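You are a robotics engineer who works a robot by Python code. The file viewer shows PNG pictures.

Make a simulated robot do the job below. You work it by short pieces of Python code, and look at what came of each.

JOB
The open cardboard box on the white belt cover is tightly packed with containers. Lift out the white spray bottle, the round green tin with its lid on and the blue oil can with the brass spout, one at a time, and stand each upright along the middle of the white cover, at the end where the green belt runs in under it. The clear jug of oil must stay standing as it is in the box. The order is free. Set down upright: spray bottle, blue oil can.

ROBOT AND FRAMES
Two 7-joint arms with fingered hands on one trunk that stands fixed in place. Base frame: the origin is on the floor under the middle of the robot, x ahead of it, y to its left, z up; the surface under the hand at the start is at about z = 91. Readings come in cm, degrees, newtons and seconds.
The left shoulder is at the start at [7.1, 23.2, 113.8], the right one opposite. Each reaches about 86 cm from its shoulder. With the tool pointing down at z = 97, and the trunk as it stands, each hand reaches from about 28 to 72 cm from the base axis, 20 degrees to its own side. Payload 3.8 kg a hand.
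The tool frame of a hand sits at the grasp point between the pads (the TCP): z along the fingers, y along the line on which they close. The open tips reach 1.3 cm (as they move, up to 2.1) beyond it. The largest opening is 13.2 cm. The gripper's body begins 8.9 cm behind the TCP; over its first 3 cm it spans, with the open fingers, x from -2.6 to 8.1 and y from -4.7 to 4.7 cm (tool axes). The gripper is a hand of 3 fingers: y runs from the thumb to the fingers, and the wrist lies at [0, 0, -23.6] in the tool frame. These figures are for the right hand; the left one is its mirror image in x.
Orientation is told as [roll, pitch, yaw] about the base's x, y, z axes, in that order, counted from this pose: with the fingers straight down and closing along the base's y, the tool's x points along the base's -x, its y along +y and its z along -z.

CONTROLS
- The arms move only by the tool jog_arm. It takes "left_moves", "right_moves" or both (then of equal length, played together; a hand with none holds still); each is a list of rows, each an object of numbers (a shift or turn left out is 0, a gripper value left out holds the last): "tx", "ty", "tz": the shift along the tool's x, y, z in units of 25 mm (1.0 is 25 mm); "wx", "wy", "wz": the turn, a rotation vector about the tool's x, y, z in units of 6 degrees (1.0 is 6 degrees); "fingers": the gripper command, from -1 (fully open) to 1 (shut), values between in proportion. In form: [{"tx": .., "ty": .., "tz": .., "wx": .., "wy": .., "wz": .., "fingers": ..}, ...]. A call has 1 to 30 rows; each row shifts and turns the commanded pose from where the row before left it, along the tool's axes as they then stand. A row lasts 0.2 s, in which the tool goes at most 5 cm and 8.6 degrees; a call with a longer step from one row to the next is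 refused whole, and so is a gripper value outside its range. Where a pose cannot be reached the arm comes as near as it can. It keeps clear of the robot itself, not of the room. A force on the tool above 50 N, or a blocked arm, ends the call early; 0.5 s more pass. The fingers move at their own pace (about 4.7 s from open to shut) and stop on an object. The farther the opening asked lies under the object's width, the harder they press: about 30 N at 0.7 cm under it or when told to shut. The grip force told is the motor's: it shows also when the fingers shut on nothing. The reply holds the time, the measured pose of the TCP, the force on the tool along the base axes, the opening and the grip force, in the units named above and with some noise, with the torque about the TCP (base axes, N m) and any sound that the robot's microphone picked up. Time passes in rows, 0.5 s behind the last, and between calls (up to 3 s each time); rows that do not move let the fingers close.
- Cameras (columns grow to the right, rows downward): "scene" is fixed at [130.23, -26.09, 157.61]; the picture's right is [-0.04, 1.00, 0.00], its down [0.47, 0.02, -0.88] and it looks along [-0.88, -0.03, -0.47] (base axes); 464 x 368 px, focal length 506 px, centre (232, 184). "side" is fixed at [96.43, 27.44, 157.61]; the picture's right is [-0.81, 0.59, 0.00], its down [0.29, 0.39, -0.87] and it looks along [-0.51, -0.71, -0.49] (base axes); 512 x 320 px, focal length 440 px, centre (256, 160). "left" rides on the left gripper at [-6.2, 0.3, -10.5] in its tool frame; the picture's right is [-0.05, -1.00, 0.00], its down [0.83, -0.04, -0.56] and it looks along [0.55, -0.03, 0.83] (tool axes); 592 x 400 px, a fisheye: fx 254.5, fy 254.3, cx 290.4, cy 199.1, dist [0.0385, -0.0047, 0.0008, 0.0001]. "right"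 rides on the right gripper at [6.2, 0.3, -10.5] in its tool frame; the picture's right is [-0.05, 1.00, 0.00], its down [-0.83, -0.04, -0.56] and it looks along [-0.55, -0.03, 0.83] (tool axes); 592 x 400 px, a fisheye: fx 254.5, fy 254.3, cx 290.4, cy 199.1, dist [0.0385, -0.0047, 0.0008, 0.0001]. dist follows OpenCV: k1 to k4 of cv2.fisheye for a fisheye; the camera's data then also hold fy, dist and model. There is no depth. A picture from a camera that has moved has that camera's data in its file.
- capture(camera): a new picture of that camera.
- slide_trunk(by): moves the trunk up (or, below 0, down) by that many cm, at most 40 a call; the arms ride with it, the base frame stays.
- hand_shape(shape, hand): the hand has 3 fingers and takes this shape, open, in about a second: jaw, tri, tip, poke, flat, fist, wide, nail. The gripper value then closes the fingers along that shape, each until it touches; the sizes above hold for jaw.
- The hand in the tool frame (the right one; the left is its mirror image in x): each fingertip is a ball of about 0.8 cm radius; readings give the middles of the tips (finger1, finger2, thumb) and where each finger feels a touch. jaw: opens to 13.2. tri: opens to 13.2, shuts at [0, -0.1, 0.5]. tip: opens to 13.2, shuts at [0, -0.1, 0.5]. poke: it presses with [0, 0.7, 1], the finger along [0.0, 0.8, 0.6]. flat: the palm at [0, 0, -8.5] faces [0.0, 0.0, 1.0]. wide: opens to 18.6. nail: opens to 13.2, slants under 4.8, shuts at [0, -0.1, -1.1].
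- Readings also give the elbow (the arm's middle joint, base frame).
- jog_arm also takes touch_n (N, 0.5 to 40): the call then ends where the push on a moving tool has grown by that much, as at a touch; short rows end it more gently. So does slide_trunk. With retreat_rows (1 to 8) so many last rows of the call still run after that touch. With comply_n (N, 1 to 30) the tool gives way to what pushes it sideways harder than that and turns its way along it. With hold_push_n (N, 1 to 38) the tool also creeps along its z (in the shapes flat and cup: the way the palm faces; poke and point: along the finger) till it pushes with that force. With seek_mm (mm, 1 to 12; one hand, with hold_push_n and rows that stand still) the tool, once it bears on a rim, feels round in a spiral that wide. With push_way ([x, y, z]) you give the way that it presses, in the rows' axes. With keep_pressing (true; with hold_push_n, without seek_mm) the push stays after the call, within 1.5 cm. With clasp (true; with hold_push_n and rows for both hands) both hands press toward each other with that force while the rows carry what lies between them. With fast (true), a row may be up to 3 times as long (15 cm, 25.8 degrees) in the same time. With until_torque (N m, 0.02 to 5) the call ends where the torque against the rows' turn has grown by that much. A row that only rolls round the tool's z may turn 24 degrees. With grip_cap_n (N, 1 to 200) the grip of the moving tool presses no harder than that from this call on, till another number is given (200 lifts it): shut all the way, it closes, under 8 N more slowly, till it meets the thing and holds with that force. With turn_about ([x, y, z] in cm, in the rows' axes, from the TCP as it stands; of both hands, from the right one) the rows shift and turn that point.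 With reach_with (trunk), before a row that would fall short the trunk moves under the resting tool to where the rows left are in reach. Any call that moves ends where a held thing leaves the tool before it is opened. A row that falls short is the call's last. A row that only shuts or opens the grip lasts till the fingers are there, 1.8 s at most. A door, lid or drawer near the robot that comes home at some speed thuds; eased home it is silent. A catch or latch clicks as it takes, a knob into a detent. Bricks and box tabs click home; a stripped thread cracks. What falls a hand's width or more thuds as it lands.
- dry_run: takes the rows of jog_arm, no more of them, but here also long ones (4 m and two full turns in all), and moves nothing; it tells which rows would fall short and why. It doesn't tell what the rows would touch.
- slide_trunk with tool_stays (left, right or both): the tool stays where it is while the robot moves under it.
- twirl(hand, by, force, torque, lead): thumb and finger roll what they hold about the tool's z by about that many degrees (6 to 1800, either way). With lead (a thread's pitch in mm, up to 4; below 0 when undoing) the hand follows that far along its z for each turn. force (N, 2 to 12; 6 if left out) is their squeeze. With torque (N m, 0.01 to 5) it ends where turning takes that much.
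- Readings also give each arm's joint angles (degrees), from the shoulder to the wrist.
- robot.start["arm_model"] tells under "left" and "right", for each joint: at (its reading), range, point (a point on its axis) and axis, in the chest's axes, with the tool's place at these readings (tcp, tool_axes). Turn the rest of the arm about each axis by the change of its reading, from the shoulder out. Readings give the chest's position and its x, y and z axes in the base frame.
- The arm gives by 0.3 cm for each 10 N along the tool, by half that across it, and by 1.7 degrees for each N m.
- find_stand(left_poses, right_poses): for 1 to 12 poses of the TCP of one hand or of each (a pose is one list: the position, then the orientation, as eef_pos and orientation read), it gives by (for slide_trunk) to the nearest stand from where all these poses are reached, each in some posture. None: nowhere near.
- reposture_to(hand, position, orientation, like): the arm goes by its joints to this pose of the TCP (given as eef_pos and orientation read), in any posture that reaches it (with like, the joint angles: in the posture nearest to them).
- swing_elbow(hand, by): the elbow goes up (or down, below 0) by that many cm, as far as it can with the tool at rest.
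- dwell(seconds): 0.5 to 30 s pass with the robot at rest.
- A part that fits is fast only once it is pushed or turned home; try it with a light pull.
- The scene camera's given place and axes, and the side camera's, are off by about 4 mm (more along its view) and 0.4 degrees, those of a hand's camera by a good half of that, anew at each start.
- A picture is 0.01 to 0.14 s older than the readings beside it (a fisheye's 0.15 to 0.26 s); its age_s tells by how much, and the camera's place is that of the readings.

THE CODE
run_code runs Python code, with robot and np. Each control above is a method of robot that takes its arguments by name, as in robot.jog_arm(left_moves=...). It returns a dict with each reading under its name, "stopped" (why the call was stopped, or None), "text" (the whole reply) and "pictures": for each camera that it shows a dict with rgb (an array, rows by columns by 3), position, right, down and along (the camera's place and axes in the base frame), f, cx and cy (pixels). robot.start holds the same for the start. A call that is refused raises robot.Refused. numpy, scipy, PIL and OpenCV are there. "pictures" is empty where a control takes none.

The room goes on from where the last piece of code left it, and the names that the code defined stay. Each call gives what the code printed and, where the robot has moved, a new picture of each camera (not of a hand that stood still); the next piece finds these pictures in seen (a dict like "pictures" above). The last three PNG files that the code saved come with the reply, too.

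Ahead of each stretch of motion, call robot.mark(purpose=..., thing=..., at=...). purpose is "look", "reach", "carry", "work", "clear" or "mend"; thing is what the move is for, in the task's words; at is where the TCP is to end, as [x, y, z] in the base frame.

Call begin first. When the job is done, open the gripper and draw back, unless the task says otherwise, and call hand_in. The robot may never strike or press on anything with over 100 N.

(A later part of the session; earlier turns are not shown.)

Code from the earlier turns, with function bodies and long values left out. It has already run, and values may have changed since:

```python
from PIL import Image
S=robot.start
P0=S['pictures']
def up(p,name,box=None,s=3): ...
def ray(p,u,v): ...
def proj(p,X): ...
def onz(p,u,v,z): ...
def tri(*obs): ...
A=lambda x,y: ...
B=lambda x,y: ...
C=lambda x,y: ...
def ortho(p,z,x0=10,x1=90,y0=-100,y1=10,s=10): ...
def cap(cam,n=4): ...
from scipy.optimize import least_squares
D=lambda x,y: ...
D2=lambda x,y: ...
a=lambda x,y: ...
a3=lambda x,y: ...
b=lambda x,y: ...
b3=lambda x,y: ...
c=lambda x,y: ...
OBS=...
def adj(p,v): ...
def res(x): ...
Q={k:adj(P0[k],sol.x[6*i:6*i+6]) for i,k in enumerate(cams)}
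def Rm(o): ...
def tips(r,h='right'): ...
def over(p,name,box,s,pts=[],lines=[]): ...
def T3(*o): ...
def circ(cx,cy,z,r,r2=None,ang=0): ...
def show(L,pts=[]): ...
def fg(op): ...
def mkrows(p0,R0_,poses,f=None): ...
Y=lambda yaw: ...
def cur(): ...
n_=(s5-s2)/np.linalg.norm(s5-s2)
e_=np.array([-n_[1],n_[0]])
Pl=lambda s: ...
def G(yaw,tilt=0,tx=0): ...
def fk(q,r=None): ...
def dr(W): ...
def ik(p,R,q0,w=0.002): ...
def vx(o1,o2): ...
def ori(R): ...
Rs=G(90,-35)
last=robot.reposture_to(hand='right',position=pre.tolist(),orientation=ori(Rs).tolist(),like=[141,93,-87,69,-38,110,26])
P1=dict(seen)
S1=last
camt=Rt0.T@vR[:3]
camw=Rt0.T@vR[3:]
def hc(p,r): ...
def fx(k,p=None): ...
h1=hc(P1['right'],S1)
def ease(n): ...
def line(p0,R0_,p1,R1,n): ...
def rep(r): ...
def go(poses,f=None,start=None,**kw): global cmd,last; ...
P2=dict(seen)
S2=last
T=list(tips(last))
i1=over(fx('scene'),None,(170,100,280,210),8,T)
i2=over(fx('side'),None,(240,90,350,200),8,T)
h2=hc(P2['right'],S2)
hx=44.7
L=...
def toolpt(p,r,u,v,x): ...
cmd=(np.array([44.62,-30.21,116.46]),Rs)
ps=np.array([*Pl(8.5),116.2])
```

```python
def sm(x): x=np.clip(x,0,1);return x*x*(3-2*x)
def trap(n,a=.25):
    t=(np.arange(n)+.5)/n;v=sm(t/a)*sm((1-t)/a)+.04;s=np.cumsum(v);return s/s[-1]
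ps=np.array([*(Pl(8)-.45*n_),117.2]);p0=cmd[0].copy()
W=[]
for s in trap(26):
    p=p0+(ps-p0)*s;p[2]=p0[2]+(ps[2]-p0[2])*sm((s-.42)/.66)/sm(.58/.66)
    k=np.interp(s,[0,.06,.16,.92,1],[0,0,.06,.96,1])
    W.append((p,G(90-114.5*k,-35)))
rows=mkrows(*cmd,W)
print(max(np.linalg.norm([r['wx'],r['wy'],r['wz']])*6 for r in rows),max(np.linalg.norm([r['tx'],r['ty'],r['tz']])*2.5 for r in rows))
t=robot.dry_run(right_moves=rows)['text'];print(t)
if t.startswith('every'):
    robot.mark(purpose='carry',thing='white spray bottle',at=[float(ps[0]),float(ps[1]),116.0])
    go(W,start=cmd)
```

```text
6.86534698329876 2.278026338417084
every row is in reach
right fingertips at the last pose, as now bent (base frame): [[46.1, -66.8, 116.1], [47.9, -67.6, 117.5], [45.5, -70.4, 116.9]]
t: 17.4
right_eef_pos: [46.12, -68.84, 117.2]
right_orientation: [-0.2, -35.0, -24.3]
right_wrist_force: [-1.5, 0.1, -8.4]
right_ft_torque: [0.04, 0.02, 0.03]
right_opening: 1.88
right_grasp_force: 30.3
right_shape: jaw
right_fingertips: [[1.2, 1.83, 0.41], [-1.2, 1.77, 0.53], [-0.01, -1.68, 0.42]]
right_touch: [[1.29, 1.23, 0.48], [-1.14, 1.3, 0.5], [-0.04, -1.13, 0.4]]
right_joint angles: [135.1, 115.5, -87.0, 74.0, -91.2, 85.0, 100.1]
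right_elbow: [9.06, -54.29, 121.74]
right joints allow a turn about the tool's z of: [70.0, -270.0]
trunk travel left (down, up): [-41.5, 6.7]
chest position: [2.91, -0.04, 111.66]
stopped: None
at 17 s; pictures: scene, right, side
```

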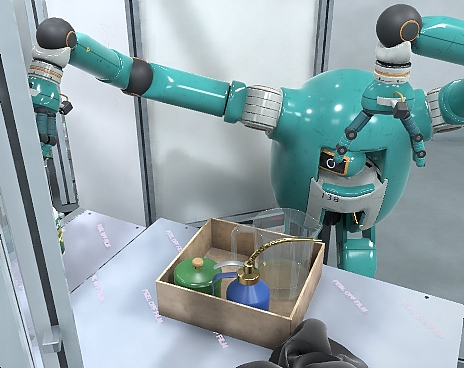

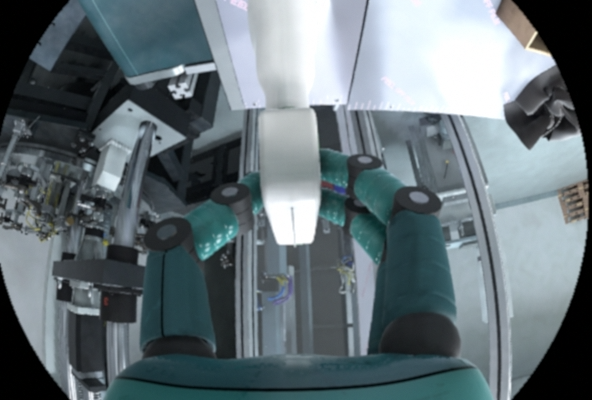

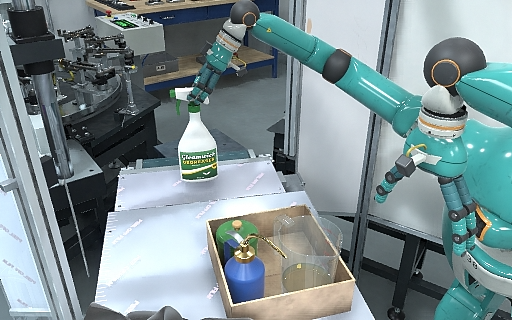

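```python
W=[(cmd[0]-[0,0,.2*i],cmd[1]) for i in range(1,11)]
go(W,start=cmd,touch_n=4.5);
```

```text
t: 19.7
right_eef_pos: [45.93, -68.72, 116.03]
right_orientation: [-0.2, -35.0, -24.3]
right_wrist_force: [0.1, 0.5, -5.2]
right_ft_torque: [0.04, -0.01, -0.02]
right_opening: 1.89
right_grasp_force: 29.9
right_shape: jaw
right_fingertips: [[1.2, 1.83, 0.41], [-1.2, 1.77, 0.53], [-0.01, -1.68, 0.42]]
right_touch: [[1.26, 1.33, 0.56], [-1.2, 1.3, 0.5], [0.04, -1.09, 0.41]]
right_joint angles: [133.7, 116.7, -87.9, 75.9, -90.3, 82.8, 100.9]
right_elbow: [8.6, -54.86, 121.41]
right joints allow a turn about the tool's z of: [70.0, -270.0]
trunk travel left (down, up): [-41.4, 6.7]
chest position: [2.89, -0.02, 111.66]
stopped in row 9 (right hand): the force on the tool changed by as much as was asked; the commanded pose now lies on the row's line, as far along as the tool got
stopped: stopped in row 9 (right hand): the force on the tool changed by as much as was asked; the commanded pose now lies on the row's line, as far along as the tool got
at 20 s; pictures: scene, right, side
```

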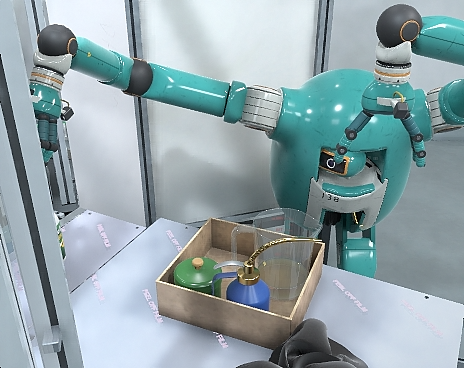

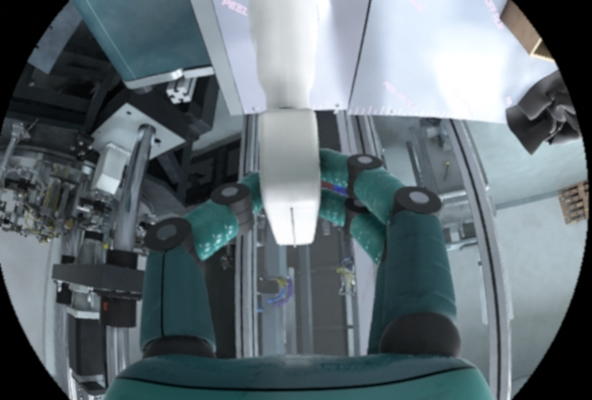

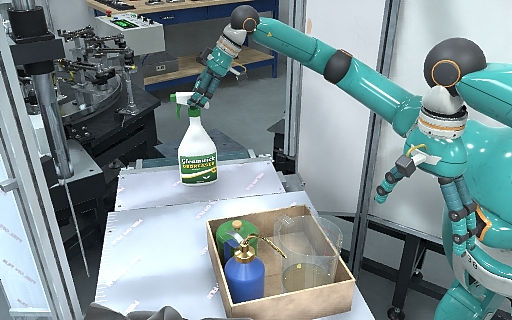

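```python
Rp=cmd[1];p=np.array([*cmd[0][:2],116.03]);pb=p-7*Rp[:,2]
robot.mark(purpose='clear',thing='white spray bottle',at=pb.tolist())
p1=p-[0,0,.12]
W=[(p1,Rp),(p1,Rp)]+line(p1,Rp,pb,Rp,6)
go(W,[1.0]+[fg(6.2)]*7,start=(p,Rp));
```

```text
t: 22.8
right_eef_pos: [42.33, -66.99, 121.78]
right_orientation: [-0.2, -35.1, -24.3]
right_wrist_force: [0.2, 0.1, -0.8]
right_ft_torque: [0.01, 0.0, 0.01]
right_opening: 6.2
right_grasp_force: 0.0
right_shape: jaw
right_fingertips: [[1.12, 3.95, 0.52], [-1.21, 3.87, 0.51], [0.06, -4.07, 0.32]]
right_joint angles: [136.4, 116.9, -77.4, 76.7, -93.9, 95.5, 100.9]
right_elbow: [8.23, -54.71, 121.91]
right joints allow a turn about the tool's z of: [70.0, -270.0]
trunk travel left (down, up): [-41.4, 6.7]
chest position: [2.81, -0.02, 111.63]
stopped: None
at 23 s; pictures: scene, right, side
```

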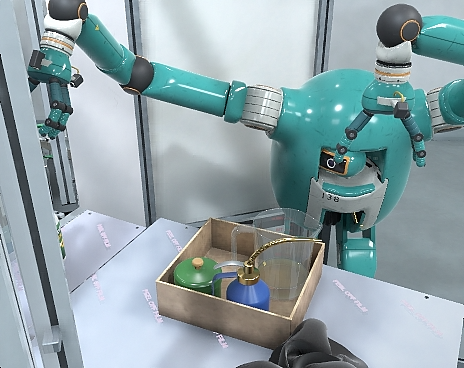

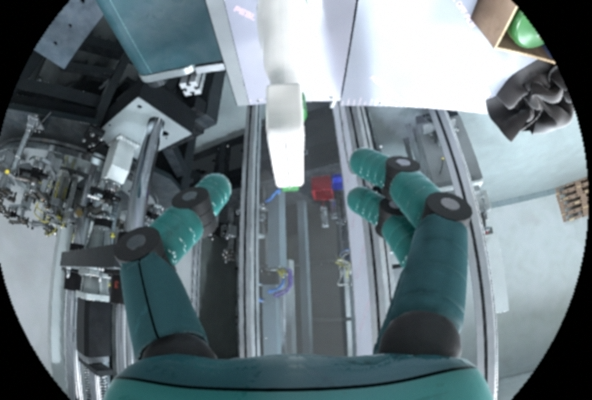

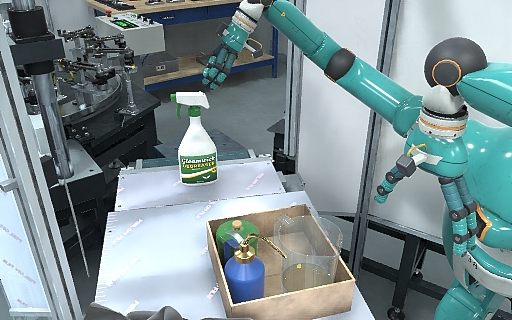

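```python
P4=dict(seen);S4=last
p0=cmd[0].copy();pc=np.array([60.1,-25.6,110.5]);W=[]
for s in trap(21,.22):
    p=p0+(pc-p0)*s;p[2]=p0[2]+(pc[2]-p0[2])*sm((s-.15)/.85)
    W.append((p,G(-24.5+114.5*s,-35*(1-s))))
rows=mkrows(*cmd,W)
def mx(rows):print(max(np.linalg.norm([r['wx'],r['wy'],r['wz']])*6 for r in rows),max(np.linalg.norm([r['tx'],r['ty'],r['tz']])*2.5 for r in rows))
mx(rows)
t=robot.dry_run(right_moves=mkrows(*cmd,W+[([60.1,-25.6,102],G(90)),([60.1,-25.6,114.5],G(90)),([55,-45,114],G(33)),([*Pl(17.3),106],G(-24.5)),([*Pl(17.3),101.5],G(-24.5)),([*Pl(17.3),111],G(-24.5))]))['text'];print(t)
if t.startswith('every'):
    robot.mark(purpose='reach',thing='blue oil can',at=[60.1,-25.6,102.0])
    go(W,start=cmd)
```

```text
7.228902338403772 2.9747495233143377
every row is in reach
right fingertips at the last pose, as now bent (base frame): [[50.8, -56.4, 110.4], [53.0, -57.4, 110.4], [48.6, -64.2, 110.5]]
t: 28.0
right_eef_pos: [60.05, -25.64, 110.3]
right_orientation: [0.2, 0.1, 89.8]
right_wrist_force: [0.5, 0.4, 0.1]
right_ft_torque: [-0.03, -0.03, 0.0]
right_opening: 6.2
right_grasp_force: 0.1
right_shape: jaw
right_fingertips: [[1.12, 3.95, 0.52], [-1.21, 3.87, 0.51], [0.06, -4.07, 0.32]]
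right_joint angles: [128.7, 59.5, -84.7, 59.5, -72.1, 104.5, 29.4]
right_elbow: [33.71, -37.09, 125.71]
right joints allow a turn about the tool's z of: [140.0, -200.0]
trunk travel left (down, up): [-41.4, 6.7]
chest position: [2.8, -0.02, 111.64]
stopped: None
at 28 s; pictures: scene, right, side
```

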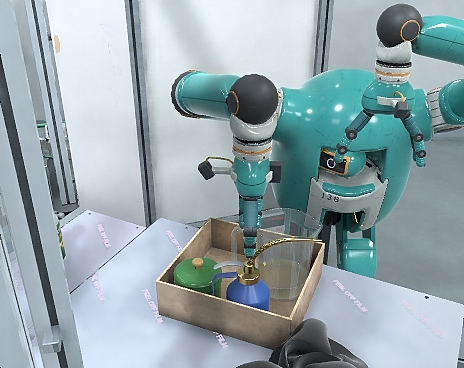

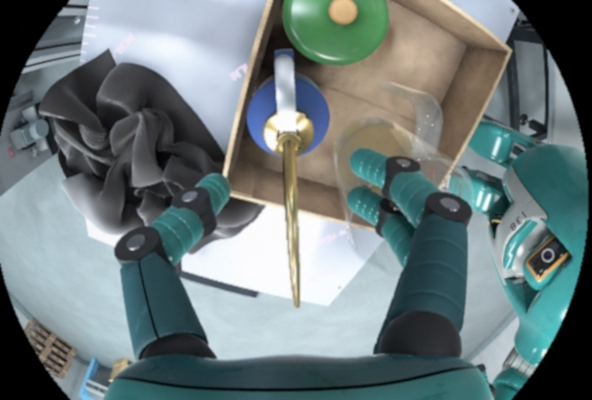

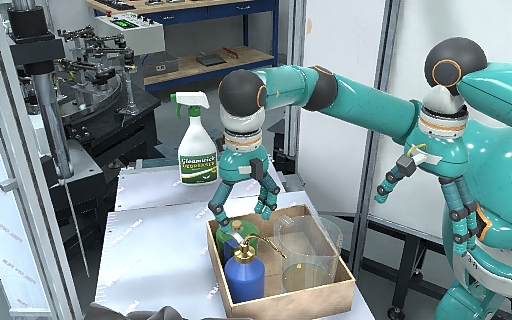

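```python
P5=dict(seen);S5=last
h5=hc(P5['right'],S5)
L=[circ(55.83,-35.13,98.3,4.5),circ(55.83,-35.13,100.7,1.05),circ(60.35,-25.7,102,1.9),circ(60.35,-25.7,98.3,3.85),circ(50,-18.7,106,6)]
over(h5,'a.png',(200,0,530,320),4,[[60.35,-13.65,109.22],[67.95,-18.67,98.7],[37.43,-34.38,98.7]],L)
i1=over(fx('scene'),None,(205,225,285,315),10,list(tips(S5)));i2=over(fx('side'),None,(205,195,285,285),10,list(tips(S5)))
Image.fromarray(np.hstack([i1,i2])).save('b.png')
```

```text
at 28 s; pictures: a.png, b.png
```

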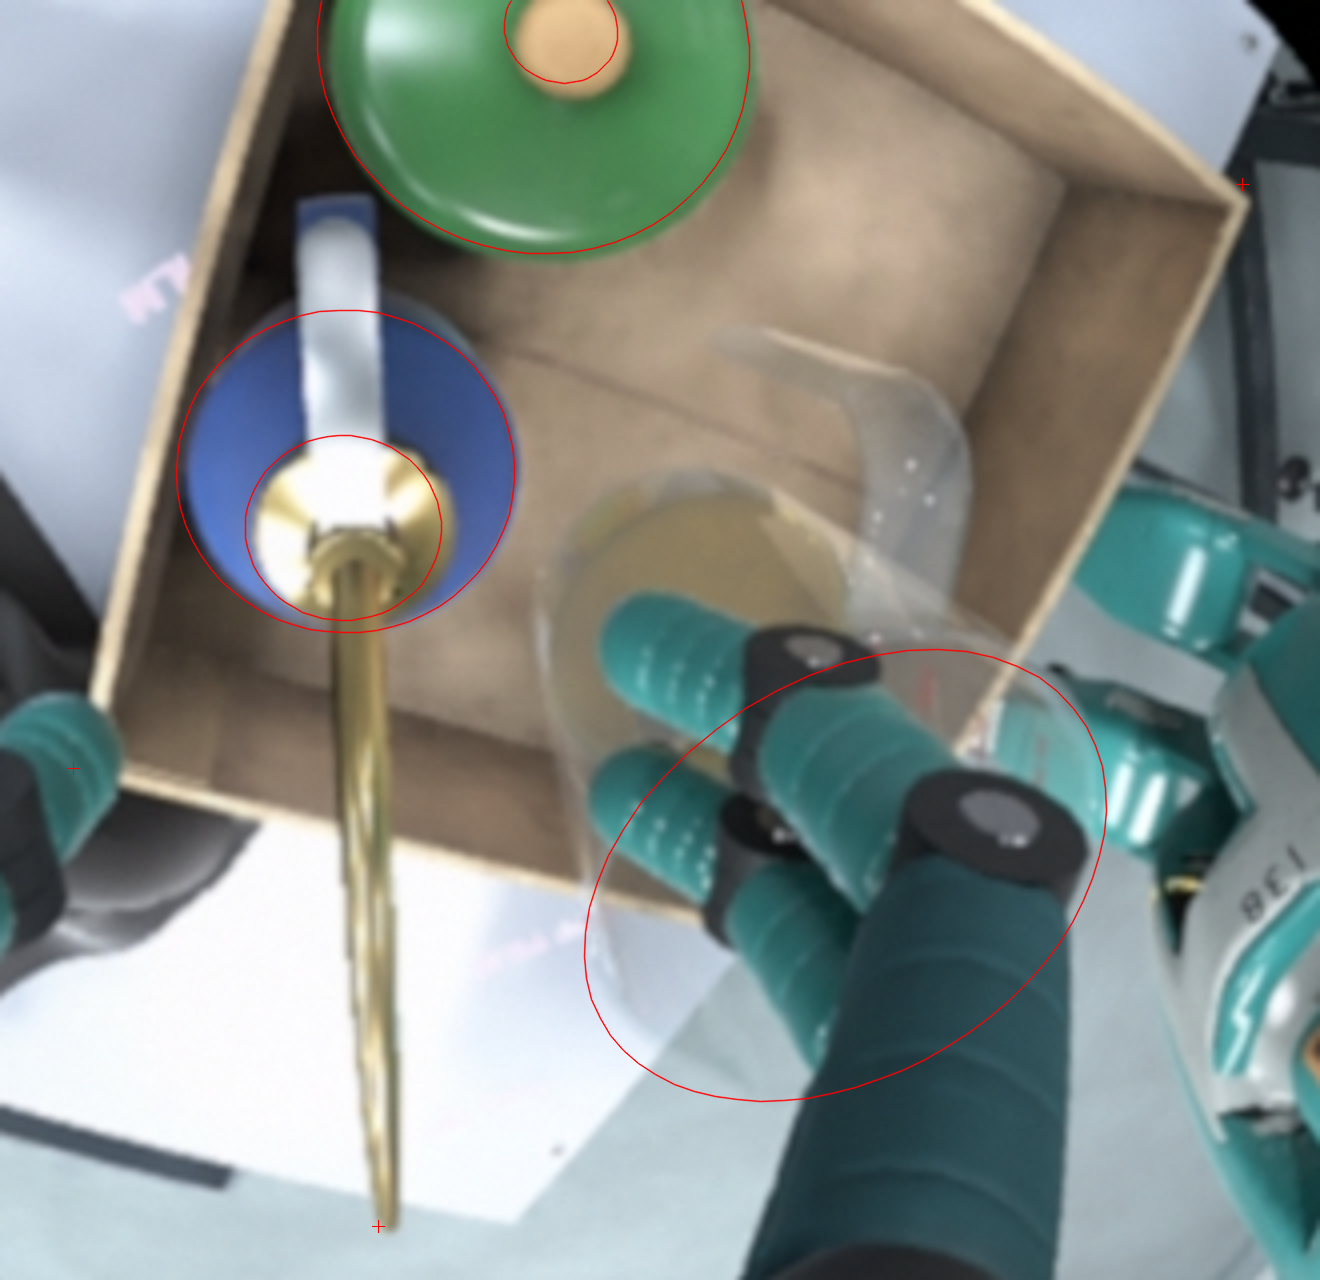

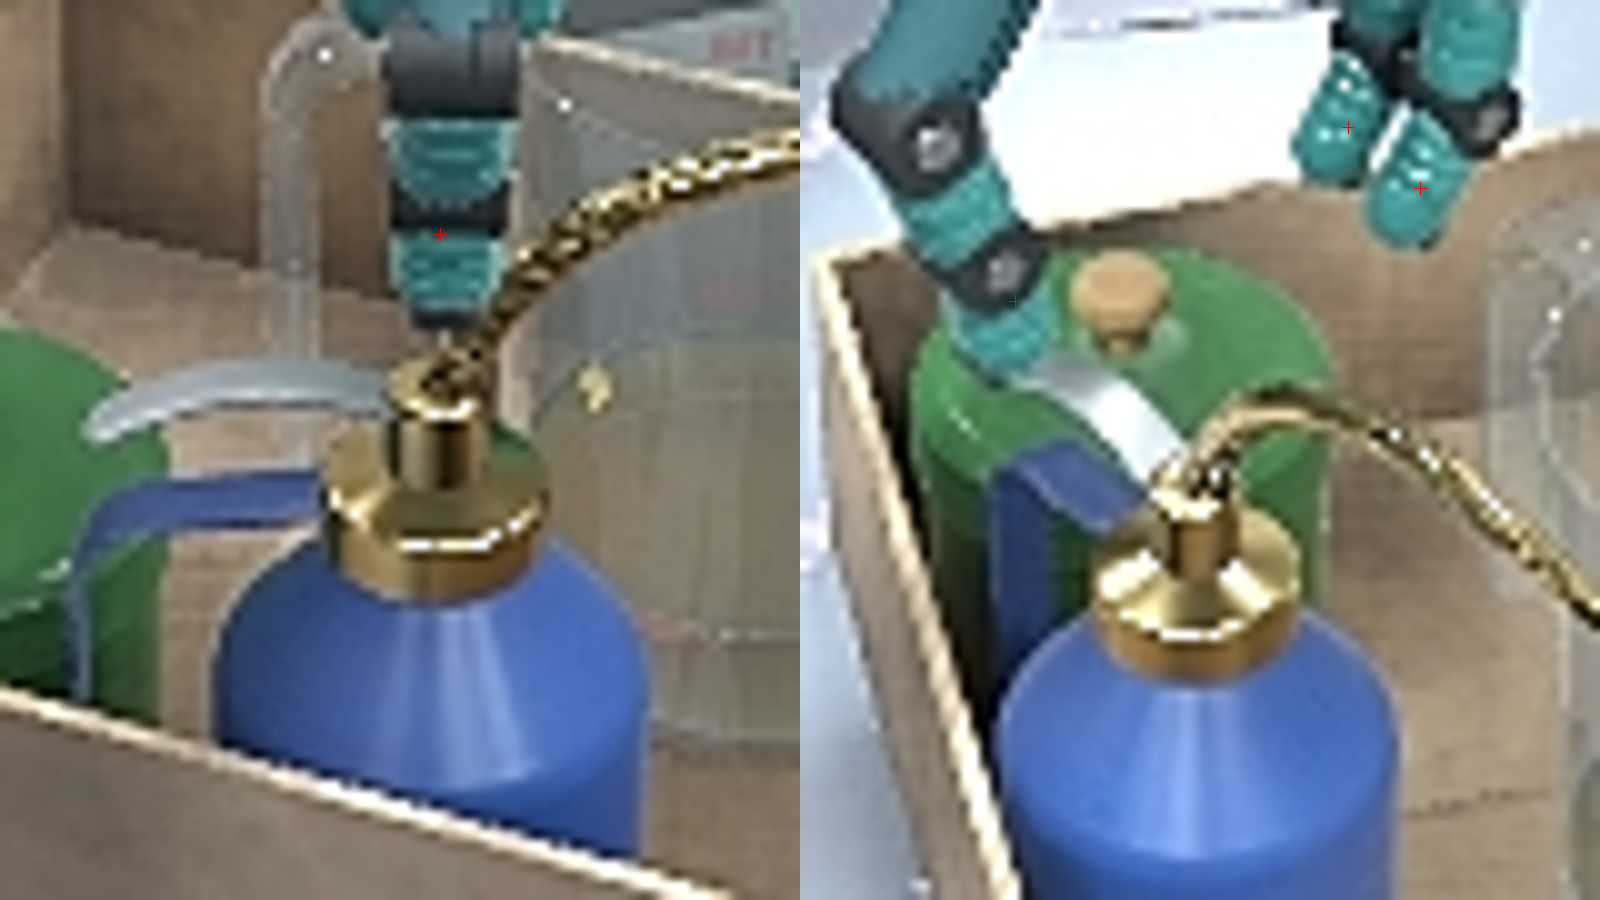

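```python
H1=lambda x,y:('h1',110+x/4,y/4)
H2=lambda x,y:('h2',100+x/4,60+y/4)
H5=lambda x,y:('h5',200+x/4,y/4)
OB={k:list(v) for k,v in OBS.items()}
OB['knob']+=[H1(314,17),H5(574,43)]
OB['tip']+=[H1(355,657),H2(303,549),H5(389,1230)]
OB['bFL']+=[H1(188,406)]
OB['bBR']+=[H5(1249,201)]
OB['screw']+=[H5(1250,42)]
OB['screw4']+=[H5(558,1150)]
OB['cornerL']=[c(1346,500),H1(616,626),H5(517,1223)]
OB['cantop']=[('scene',205+437/10,225+385/10),('side',205+(1195-800)/10,195+492/10),H5(356,577),H1(255,343),H2(142,182)]
HP={'right':(P0['right'],S),'h1':(P1['right'],S1),'h2':(P2['right'],S2),'h5':(P5['right'],S5)}
def BA():
    global Q,camt,camw,XX
    names=list(OB)
    Qi=dict(Q);Qi.update({k:hc(*v) for k,v in HP.items()})
    X0=np.array([tri(*[(Qi[k],u,v) for k,u,v in OB[n]])[0] for n in names]);nb=24+6*len(HP)
    def mk(x):
        q={k:adj(P0[k],x[6*i:6*i+6]) for i,k in enumerate(['scene','side','left'])}
        for j,(k,(p,r)) in enumerate(HP.items()):
            R=Rm(r['right_orientation']);q[k]=adj(p,np.r_[R@x[18:21],R@x[21:24]]+x[24+6*j:30+6*j])
        return q
    sig=np.array(([.35]*3+[.3]*3)*2+([.2]*3+[.17]*3)*2+([.04]*3+[.05]*3)*len(HP))
    def res(x):
        q=mk(x);r=list(x[:nb]/sig)
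        for n,Xi in zip(names,x[nb:].reshape(-1,3)):
            for k,u,v in OB[n]: r+=list((proj(q[k],Xi)[0]-[u,v])/.5)
        return np.array(r)
    s=least_squares(res,np.r_[np.zeros(nb),X0.ravel()]);print(s.cost,s.x[:24].reshape(4,6).round(2))
    Q=mk(s.x);camt=s.x[18:21];camw=s.x[21:24];XX=dict(zip(names,s.x[nb:].reshape(-1,3)))
    for n,Xi in XX.items():print(n,Xi.round(2),max(np.abs(proj(Q[k],Xi)[0]-[u,v]).max() for k,u,v in OB[n]).round(1))
BA()
cc=XX['cantop'][:2]
def zat(o,cen,r):
    p,d=ray(Q[o[0]],*o[1:]);t=(np.linalg.norm(cen-p[:2])-r)/np.linalg.norm(d[:2]);return round(float(p[2]+t*d[2]),2)
print('cap low',zat(('scene',248.7,285.3),cc,1.85),zat(('side',244.7,263.4),cc,1.85),'cap up',zat(('scene',248.7,279.7),cc,1.85),zat(('side',244.7,258.7),cc,1.85),'shoulder',zat(('scene',248.3,303.8),cc,3.75),zat(('side',244.7,280),cc,3.75))
```

```text
20.67046219590532 [[ 0.09  0.18 -0.07 -0.06 -0.25  0.07]
 [-0.17 -0.16 -0.04  0.03  0.21  0.03]
 [-0.01 -0.19 -0.1   0.12 -0.05 -0.02]
 [ 0.48  0.12 -0.33 -0.13  0.03  0.09]]
knob [ 55.59 -35.13 100.72] 0.3
bFR [ 58.86 -42.27  98.71] 0.7
bFL [ 67.86 -18.64  98.85] 0.3
bBL [ 45.98 -10.46  98.82] 0.2
bBR [ 37.15 -34.29  98.85] 0.7
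bBLbot [ 46.02 -10.37  91.07] 0.0
nozzle [ 44.54 -24.32 117.03] 0.2
tip [ 60.19 -13.63 109.29] 0.2
corner [ 24.98 -47.53  90.92] 0.7
screw [ 29.38 -40.67  90.78] 0.4
screw2 [ 29.88 -52.33  90.99] 0.3
screw3 [ 23.87 -65.5   90.97] 0.4
screw4 [52.23  9.37 90.76] 0.3
screw5 [ 69.29 -70.29  90.76] 0.2
corner2 [ 72.52 -69.34  90.82] 0.0
corner3 [ 29.51 -50.13  90.92] 0.1
cornerL [53.96 15.83 90.84] 0.4
cantop [ 60.16 -25.73 104.02] 0.5
cap low 100.87 100.87 cap up 102.09 102.01 shoulder 98.42 98.55
at 28 s; pictures: none, as the robot has not moved
```

```python
rim=[a(770,391),a(680,403),a(860,410),a(700,537),a(655,525),a(625,440),b(840,586),b(975,700),b(765,813),b(690,797),b(920,625),b(603,690),D(700,102),D(620,112),D(850,190),D(913,340),D(880,530),D(790,645),D(650,692),D(530,630)]
def rr(x): return [np.linalg.norm(onz(Q[k],u,v,x[2])[:2]-x[:2])-x[3] for k,u,v in rim]
s=least_squares(rr,[50,-18.7,106,6],loss='soft_l1',f_scale=.1);print(s.x.round(2),np.round(s.fun,2));JUG=s.x
for yaw in (90,97):
    R=G(yaw);p=np.array([60.16,-25.73,101.85])
    for k in([-1.2,5.0,-5.0],[-2.4,6.1,-5.0],[-1.2,4.4,-2.1]):
        q=p+R@k;print(yaw,q.round(1),(np.linalg.norm(q[:2]-JUG[:2])-JUG[3]).round(2))
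```

```text
[ 49.9  -19.04 105.68   5.88] [-0.05 -0.01 -0.09 -0.54 -0.01  0.03 -0.03  0.07 -0.05  0.11 -0.1  -0.34
  0.04  0.05 -0.01  0.09  0.02  0.09  0.15 -0.  ]
90 [ 55.2 -24.5 106.8] 1.72
90 [ 54.1 -23.3 106.8] 0.09
90 [ 55.8 -24.5 104. ] 2.15
97 [ 55.1 -25.1 106.8] 2.11
97 [ 53.8 -24.1 106.8] 0.51
97 [ 55.6 -25.1 104. ] 2.45
at 28 s; pictures: none, as the robot has not moved
```

```python
gc=np.array([60.2,-25.7,102.0])
robot.mark(purpose='reach',thing='blue oil can',at=gc.tolist())
go(line(*cmd,gc,G(97),10),fg(5.3),start=cmd);
P6=dict(seen);S6=last
i1=over(fx('scene'),None,(205,225,285,315),10,list(tips(last)));i2=over(fx('side'),None,(205,205,295,295),10,list(tips(last)))
Image.fromarray(np.hstack([i1,i2])).save('b.png')
```

```text
t: 30.3
right_eef_pos: [60.1, -25.87, 101.77]
right_orientation: [-0.1, 0.4, 97.0]
right_wrist_force: [-0.5, -0.9, 0.5]
right_ft_torque: [0.02, 0.0, -0.01]
right_opening: 5.25
right_grasp_force: 0.0
right_shape: jaw
right_fingertips: [[1.18, 3.43, 0.6], [-1.21, 3.39, 0.59], [0.03, -3.55, 0.38]]
right_joint angles: [120.3, 62.6, -84.6, 70.0, -74.5, 95.1, 26.7]
right_elbow: [33.84, -39.66, 121.94]
right joints allow a turn about the tool's z of: [150.0, -200.0]
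trunk travel left (down, up): [-41.4, 6.7]
chest position: [2.8, -0.02, 111.64]
stopped: None
at 30 s; pictures: scene, right, side, b.png
```

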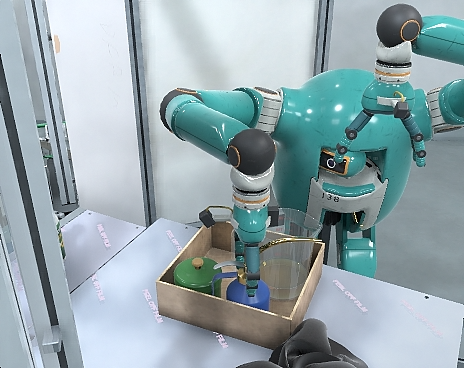

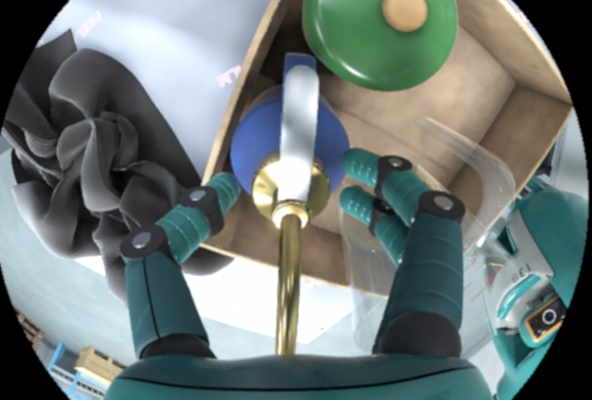

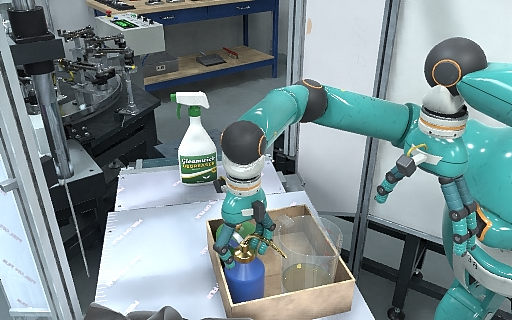

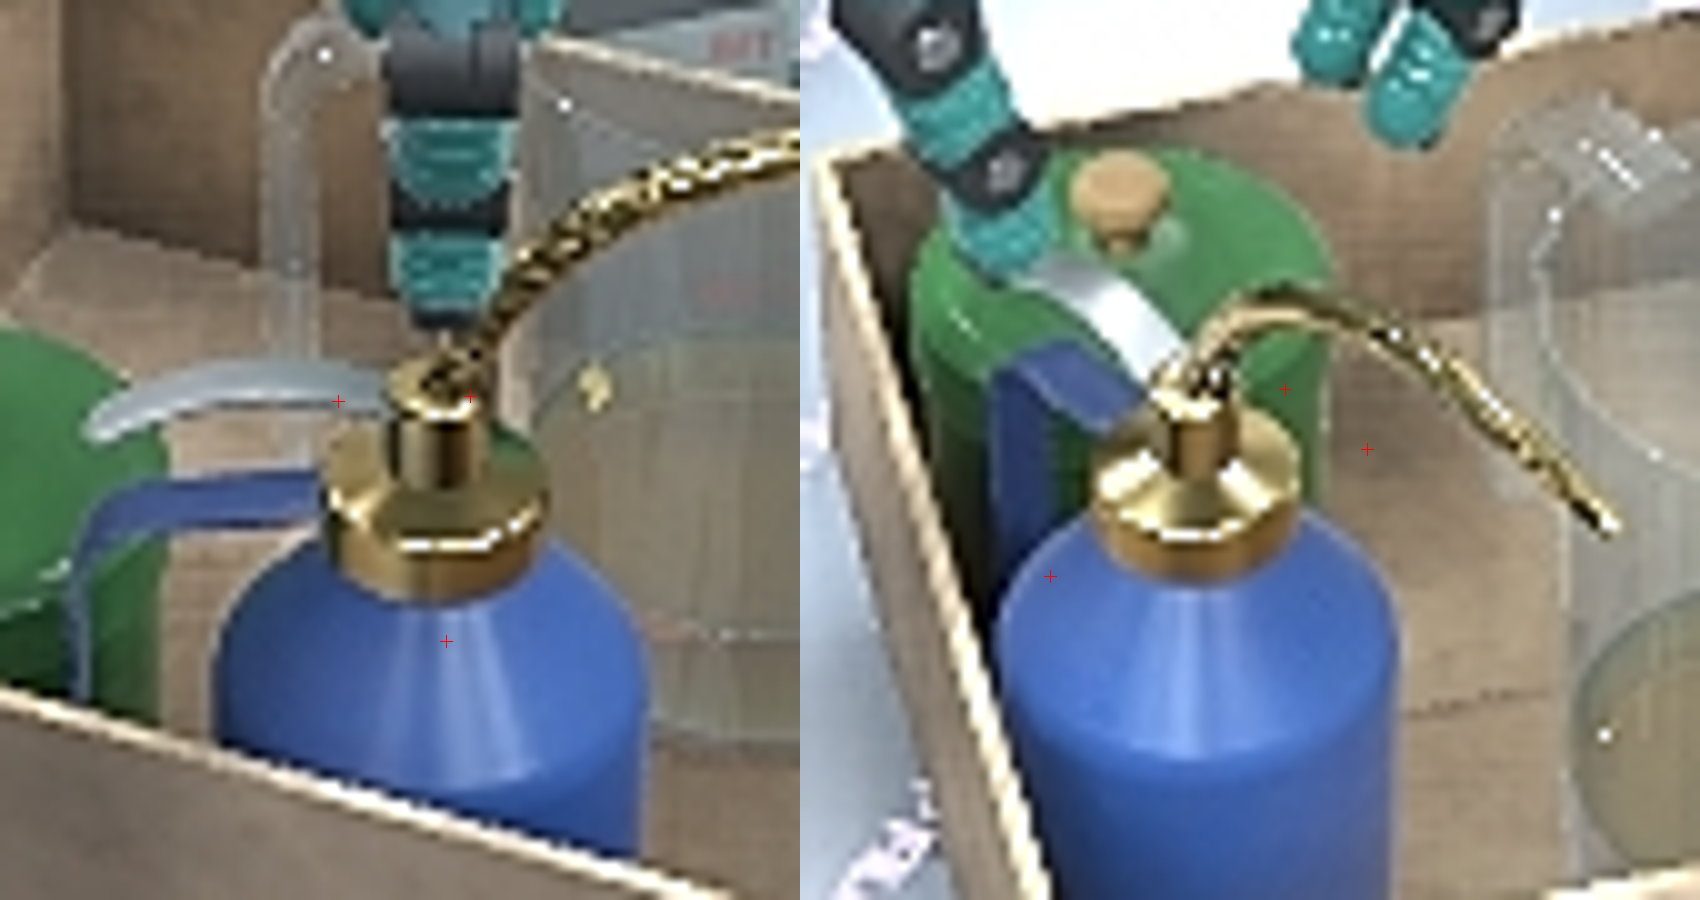

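```python
P6=dict(seen);S6=last
i1=over(fx('scene'),None,(205,225,285,315),10,list(tips(last)));i2=over(fx('side'),None,(205,205,295,295),10,list(tips(last)))
Image.fromarray(np.hstack([i1,i2])).save('b.png')
h6=hc(P6['right'],S6)
over(h6,'a.png',(170,0,480,290),4,list(tips(last)),[circ(*cc,102.05,1.87),circ(*cc,100.87,1.87),circ(55.59,-35.13,98.3,4.5),circ(55.59,-35.13,100.7,1.05)]);print(tips(last))
```

```text
[[ 56.84092917 -27.46325852 101.17226709]
 [ 56.58934443 -25.08618861 101.16565143]
 [ 63.62816578 -25.46964949 101.39641504]]
at 30 s; pictures: b.png, a.png
```

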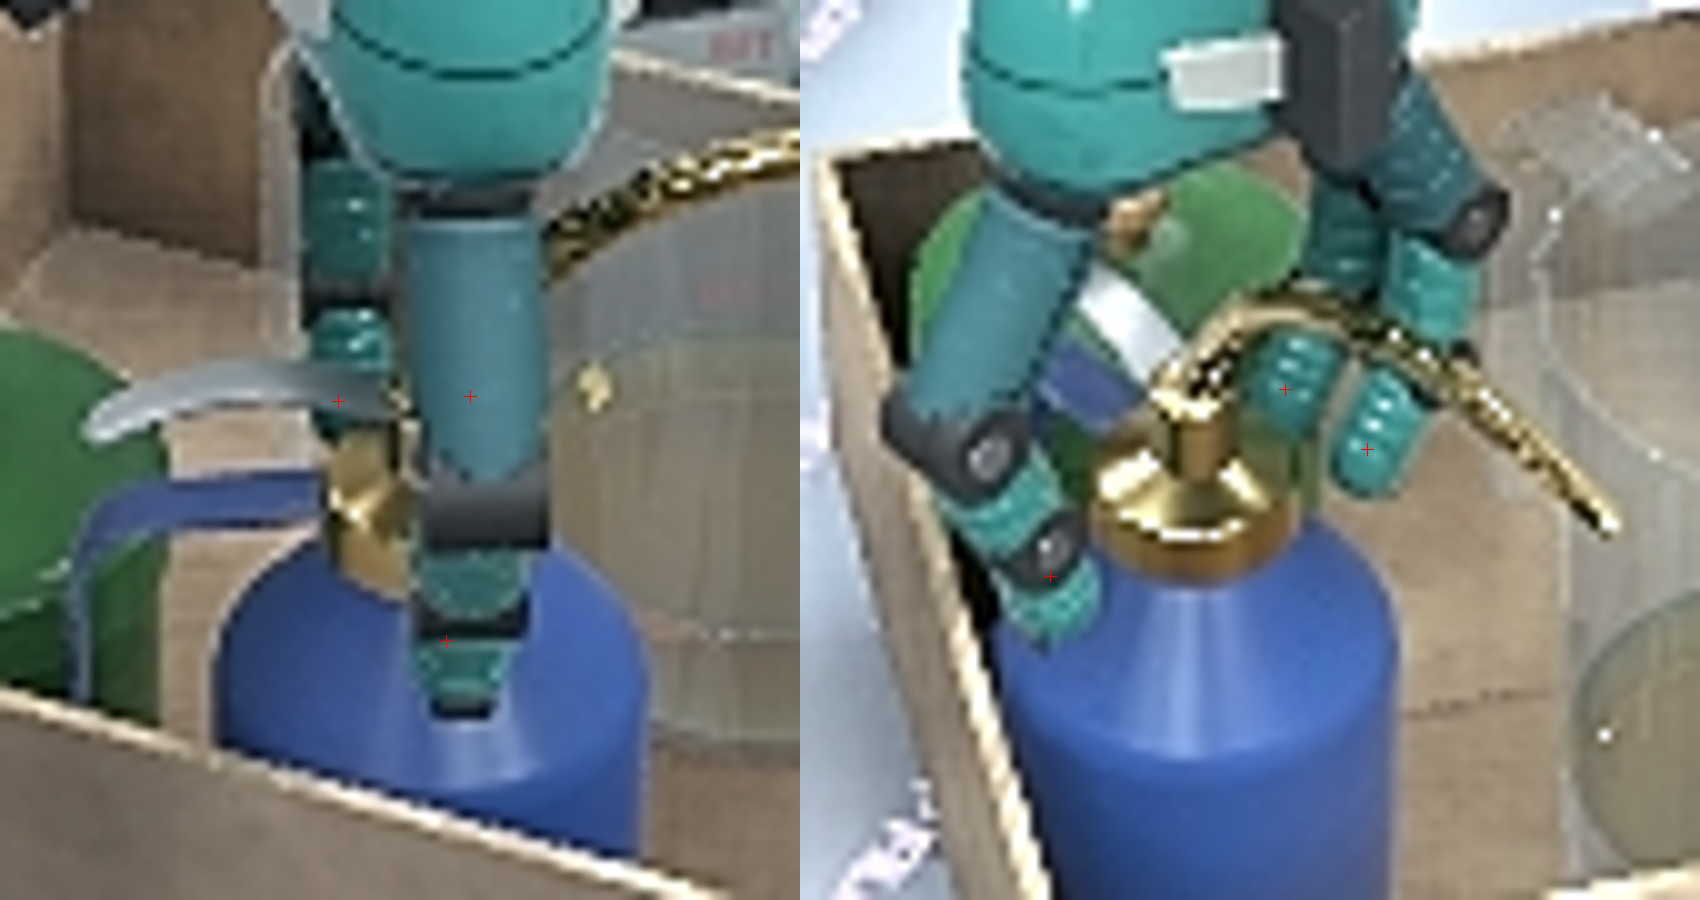

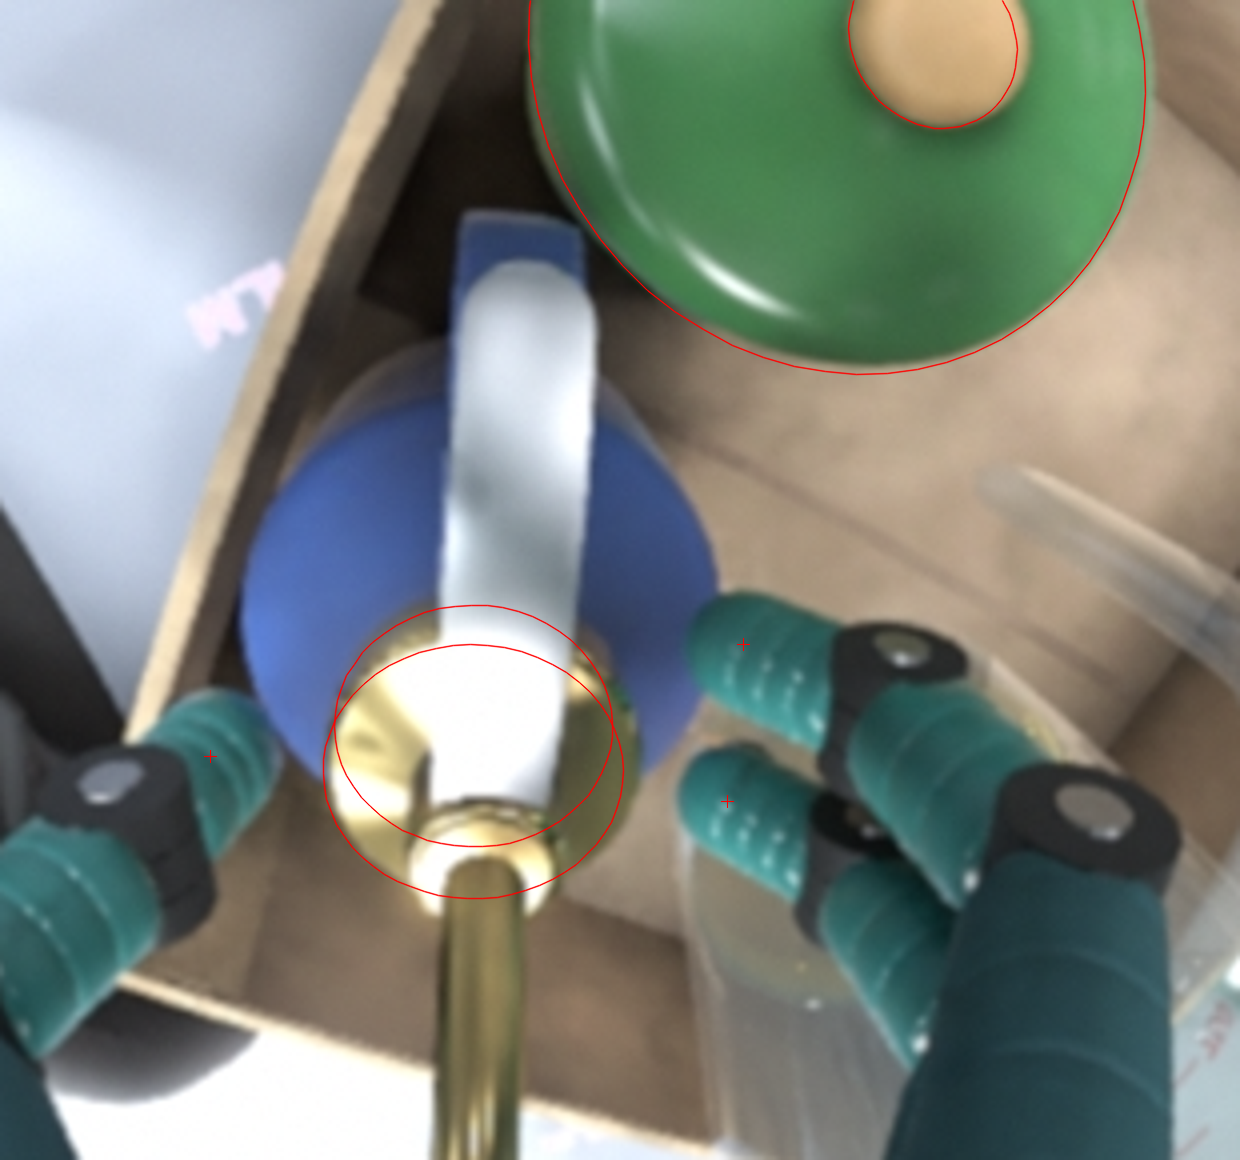

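```python
p=cmd[0]+[-.05,0,.12]
go([(p,cmd[1]),(p,cmd[1])],1.0,start=cmd);
```

```text
t: 31.2
right_eef_pos: [60.14, -25.67, 101.92]
right_orientation: [-0.1, 0.4, 97.0]
right_wrist_force: [-0.3, 1.5, 0.2]
right_ft_torque: [0.01, -0.01, -0.03]
right_opening: 3.2
right_grasp_force: 4.8
right_shape: jaw
right_fingertips: [[1.14, 2.45, 0.62], [-1.23, 2.56, 0.62], [-0.03, -2.8, 0.48]]
right_touch: [[0.88, 1.77, 0.63], [-0.79, 1.79, 0.59], [-0.03, -1.89, 0.44]]
right_joint angles: [120.4, 62.6, -84.6, 69.9, -74.5, 95.2, 26.7]
right_elbow: [34.01, -39.67, 122.2]
right joints allow a turn about the tool's z of: [150.0, -200.0]
trunk travel left (down, up): [-41.4, 6.7]
chest position: [2.81, -0.02, 111.64]
stopped: None
at 31 s; pictures: scene, right, side
```

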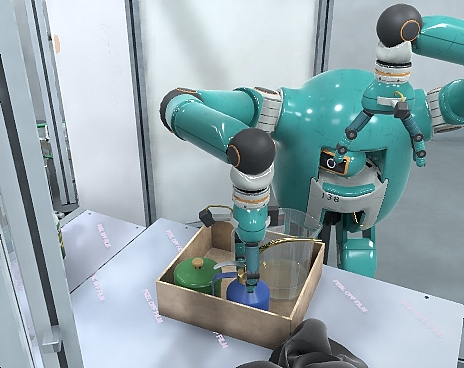

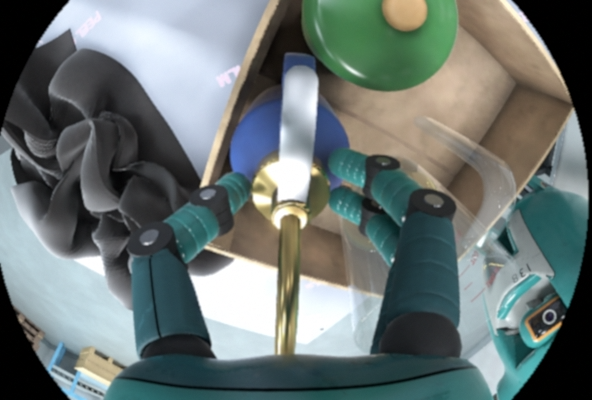

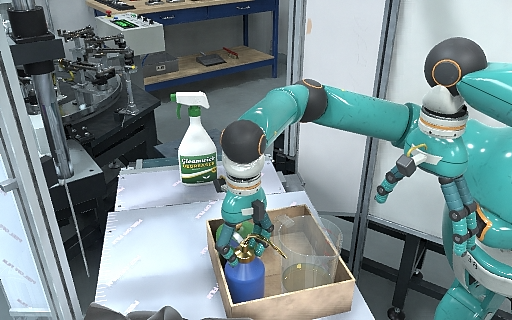

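```python
r=robot.capture(camera='right');print(r['text'])
```

```text
taken
at 31 s; pictures: none, as the robot has not moved
```

```python
last=robot.dwell(seconds=.5);rep(last)
```

```text
t: 31.7
right_eef_pos: [60.05, -25.76, 101.94]
right_orientation: [0.0, 0.4, 97.0]
right_wrist_force: [-0.1, 1.3, -0.2]
right_mean force: [-0.07, 0.22, 0.06]
right_ft_torque: [-0.02, 0.0, 0.01]
right_opening: 3.23
right_grasp_force: 29.7
right_shape: jaw
right_fingertips: [[1.19, 2.26, 0.53], [-1.24, 2.32, 0.5], [-0.01, -2.5, 0.3]]
right_touch: [[0.97, 1.78, 0.57], [-0.94, 1.8, 0.47], [-0.05, -1.95, 0.33]]
right_joint angles: [120.4, 62.6, -84.6, 70.0, -74.5, 95.2, 26.7]
right_elbow: [33.82, -39.62, 121.96]
trunk travel left (down, up): [-41.4, 6.7]
chest position: [2.82, -0.02, 111.64]
stopped: None
at 32 s; pictures: scene, side
```

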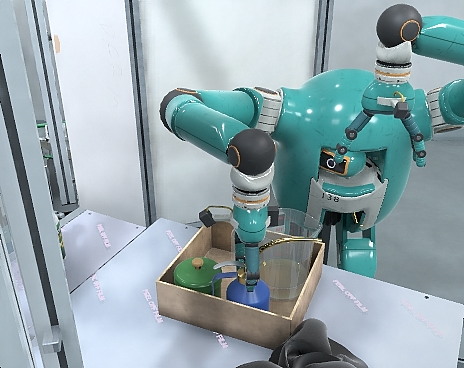

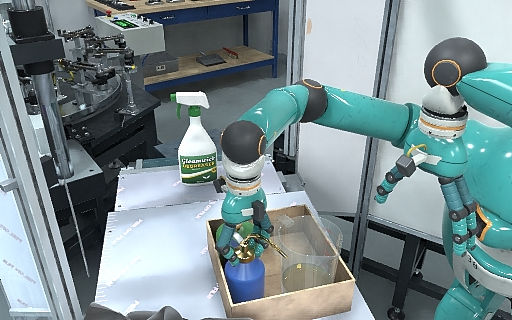

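```python
s2,s3,s5=XX['screw2'][:2],XX['screw3'][:2],XX['screw5'][:2]
END=(s2+s5)/2-e_*(np.linalg.norm(s2-s3)+1.9);print(END)
SN=lambda p:(round(float((np.array(p[:2])-END)@e_),2),round(float((np.array(p[:2])-END)@n_),2))
print('bottle',SN(np.array([45.98,-68.75])+.45*n_))
robot.mark(purpose='carry',thing='blue oil can',at=[*map(float,Pl(17.5)),101.5])
go(line(*cmd,cmd[0]+[0,.3,12.2],cmd[1],12),start=cmd);
```

```text
[ 42.79877066 -76.22141436]
bottle (8.12, 0.25)
t: 34.4
right_eef_pos: [60.14, -25.36, 114.15]
right_orientation: [-0.1, 0.4, 97.0]
right_wrist_force: [0.0, 0.6, -4.0]
right_ft_torque: [0.01, 0.01, -0.03]
right_opening: 3.24
right_grasp_force: 30.3
right_shape: jaw
right_fingertips: [[1.19, 2.26, 0.53], [-1.24, 2.32, 0.5], [-0.01, -2.5, 0.3]]
right_touch: [[1.01, 1.71, 0.54], [-0.89, 1.85, 0.48], [-0.04, -1.87, 0.3]]
right_joint angles: [131.6, 56.7, -82.3, 52.8, -74.0, 109.7, 20.1]
right_elbow: [34.09, -35.38, 126.77]
right joints allow a turn about the tool's z of: [150.0, -190.0]
trunk travel left (down, up): [-41.4, 6.7]
chest position: [2.83, -0.02, 111.64]
stopped: None
at 34 s; pictures: scene, right, side
```

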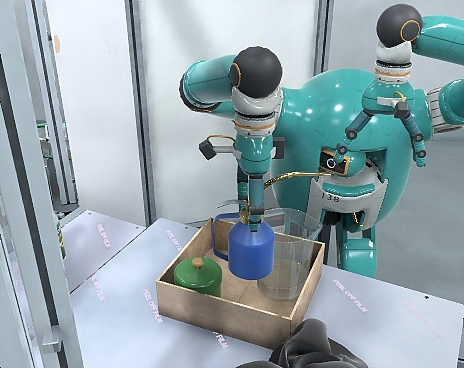

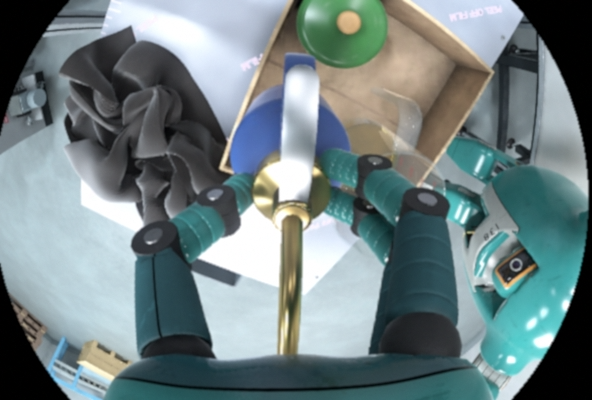

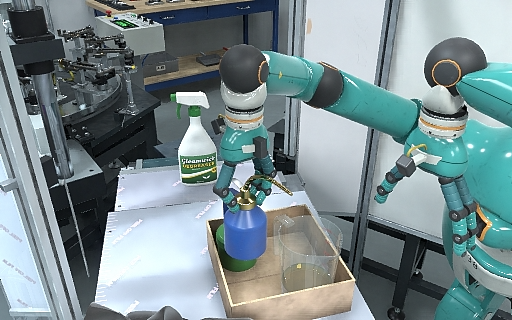

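```python
P7=dict(seen);S7=last
pe=np.array([*Pl(17.6),102.7]);p0=cmd[0].copy();W=[]
for s in trap(26):
    p=p0+(pe-p0)*s;p[2]=p0[2]+(pe[2]-p0[2])*sm((s-.45)/.65)/sm(.55/.65)
    k=np.interp(s,[0,.03,.85,.95,1],[0,.01,.96,1,1])
    W.append((p,G(97-114.5*k)))
for p,R in W[8::2]:print(SN(p),round(p[2]-10.8,1),ori(R).round(0))
rows=mkrows(*cmd,W);mx(rows)
t=robot.dry_run(right_moves=rows)['text'];print(t)
if t.startswith('every'):
    robot.mark(purpose='carry',thing='blue oil can',at=[float(pe[0]),float(pe[1]),101.5])
    go(W,start=cmd)
```

```text
(42.78, -3.7) 103.5 [ 0.  0. 60.]
(39.15, -3.17) 103.5 [ 0.  0. 47.]
(35.52, -2.63) 103.3 [ 0.  0. 34.]
(31.89, -2.1) 101.8 [ 0.  0. 20.]
(28.26, -1.57) 99.4 [0. 0. 7.]
(24.63, -1.03) 96.5 [ 0.  0. -7.]
(21.11, -0.52) 93.9 [  0.   0. -15.]
(18.65, -0.15) 92.4 [  0.   0. -18.]
(17.7, -0.01) 91.9 [  0.   0. -18.]
6.716504772278732 2.3363588087898672
every row is in reach
right fingertips at the last pose, as now bent (base frame): [[49.6, -57.7, 102.1], [51.8, -58.4, 102.1], [49.3, -62.6, 102.4]]
t: 40.0
right_eef_pos: [50.05, -60.18, 102.47]
right_orientation: [0.0, -0.1, -17.2]
right_wrist_force: [0.6, 0.4, -3.4]
right_ft_torque: [0.0, 0.0, -0.02]
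right_opening: 3.25
right_grasp_force: 29.8
right_shape: jaw
right_fingertips: [[1.19, 2.26, 0.53], [-1.24, 2.32, 0.5], [-0.01, -2.5, 0.3]]
right_touch: [[1.03, 1.77, 0.51], [-0.89, 1.8, 0.54], [-0.02, -1.88, 0.4]]
right_joint angles: [119.2, 92.0, -96.5, 54.5, -73.5, 96.0, 94.3]
right_elbow: [22.01, -50.77, 122.09]
right joints allow a turn about the tool's z of: [80.0, -260.0]
trunk travel left (down, up): [-41.4, 6.7]
chest position: [2.82, -0.04, 111.65]
stopped: None
at 40 s; pictures: scene, right, side
```

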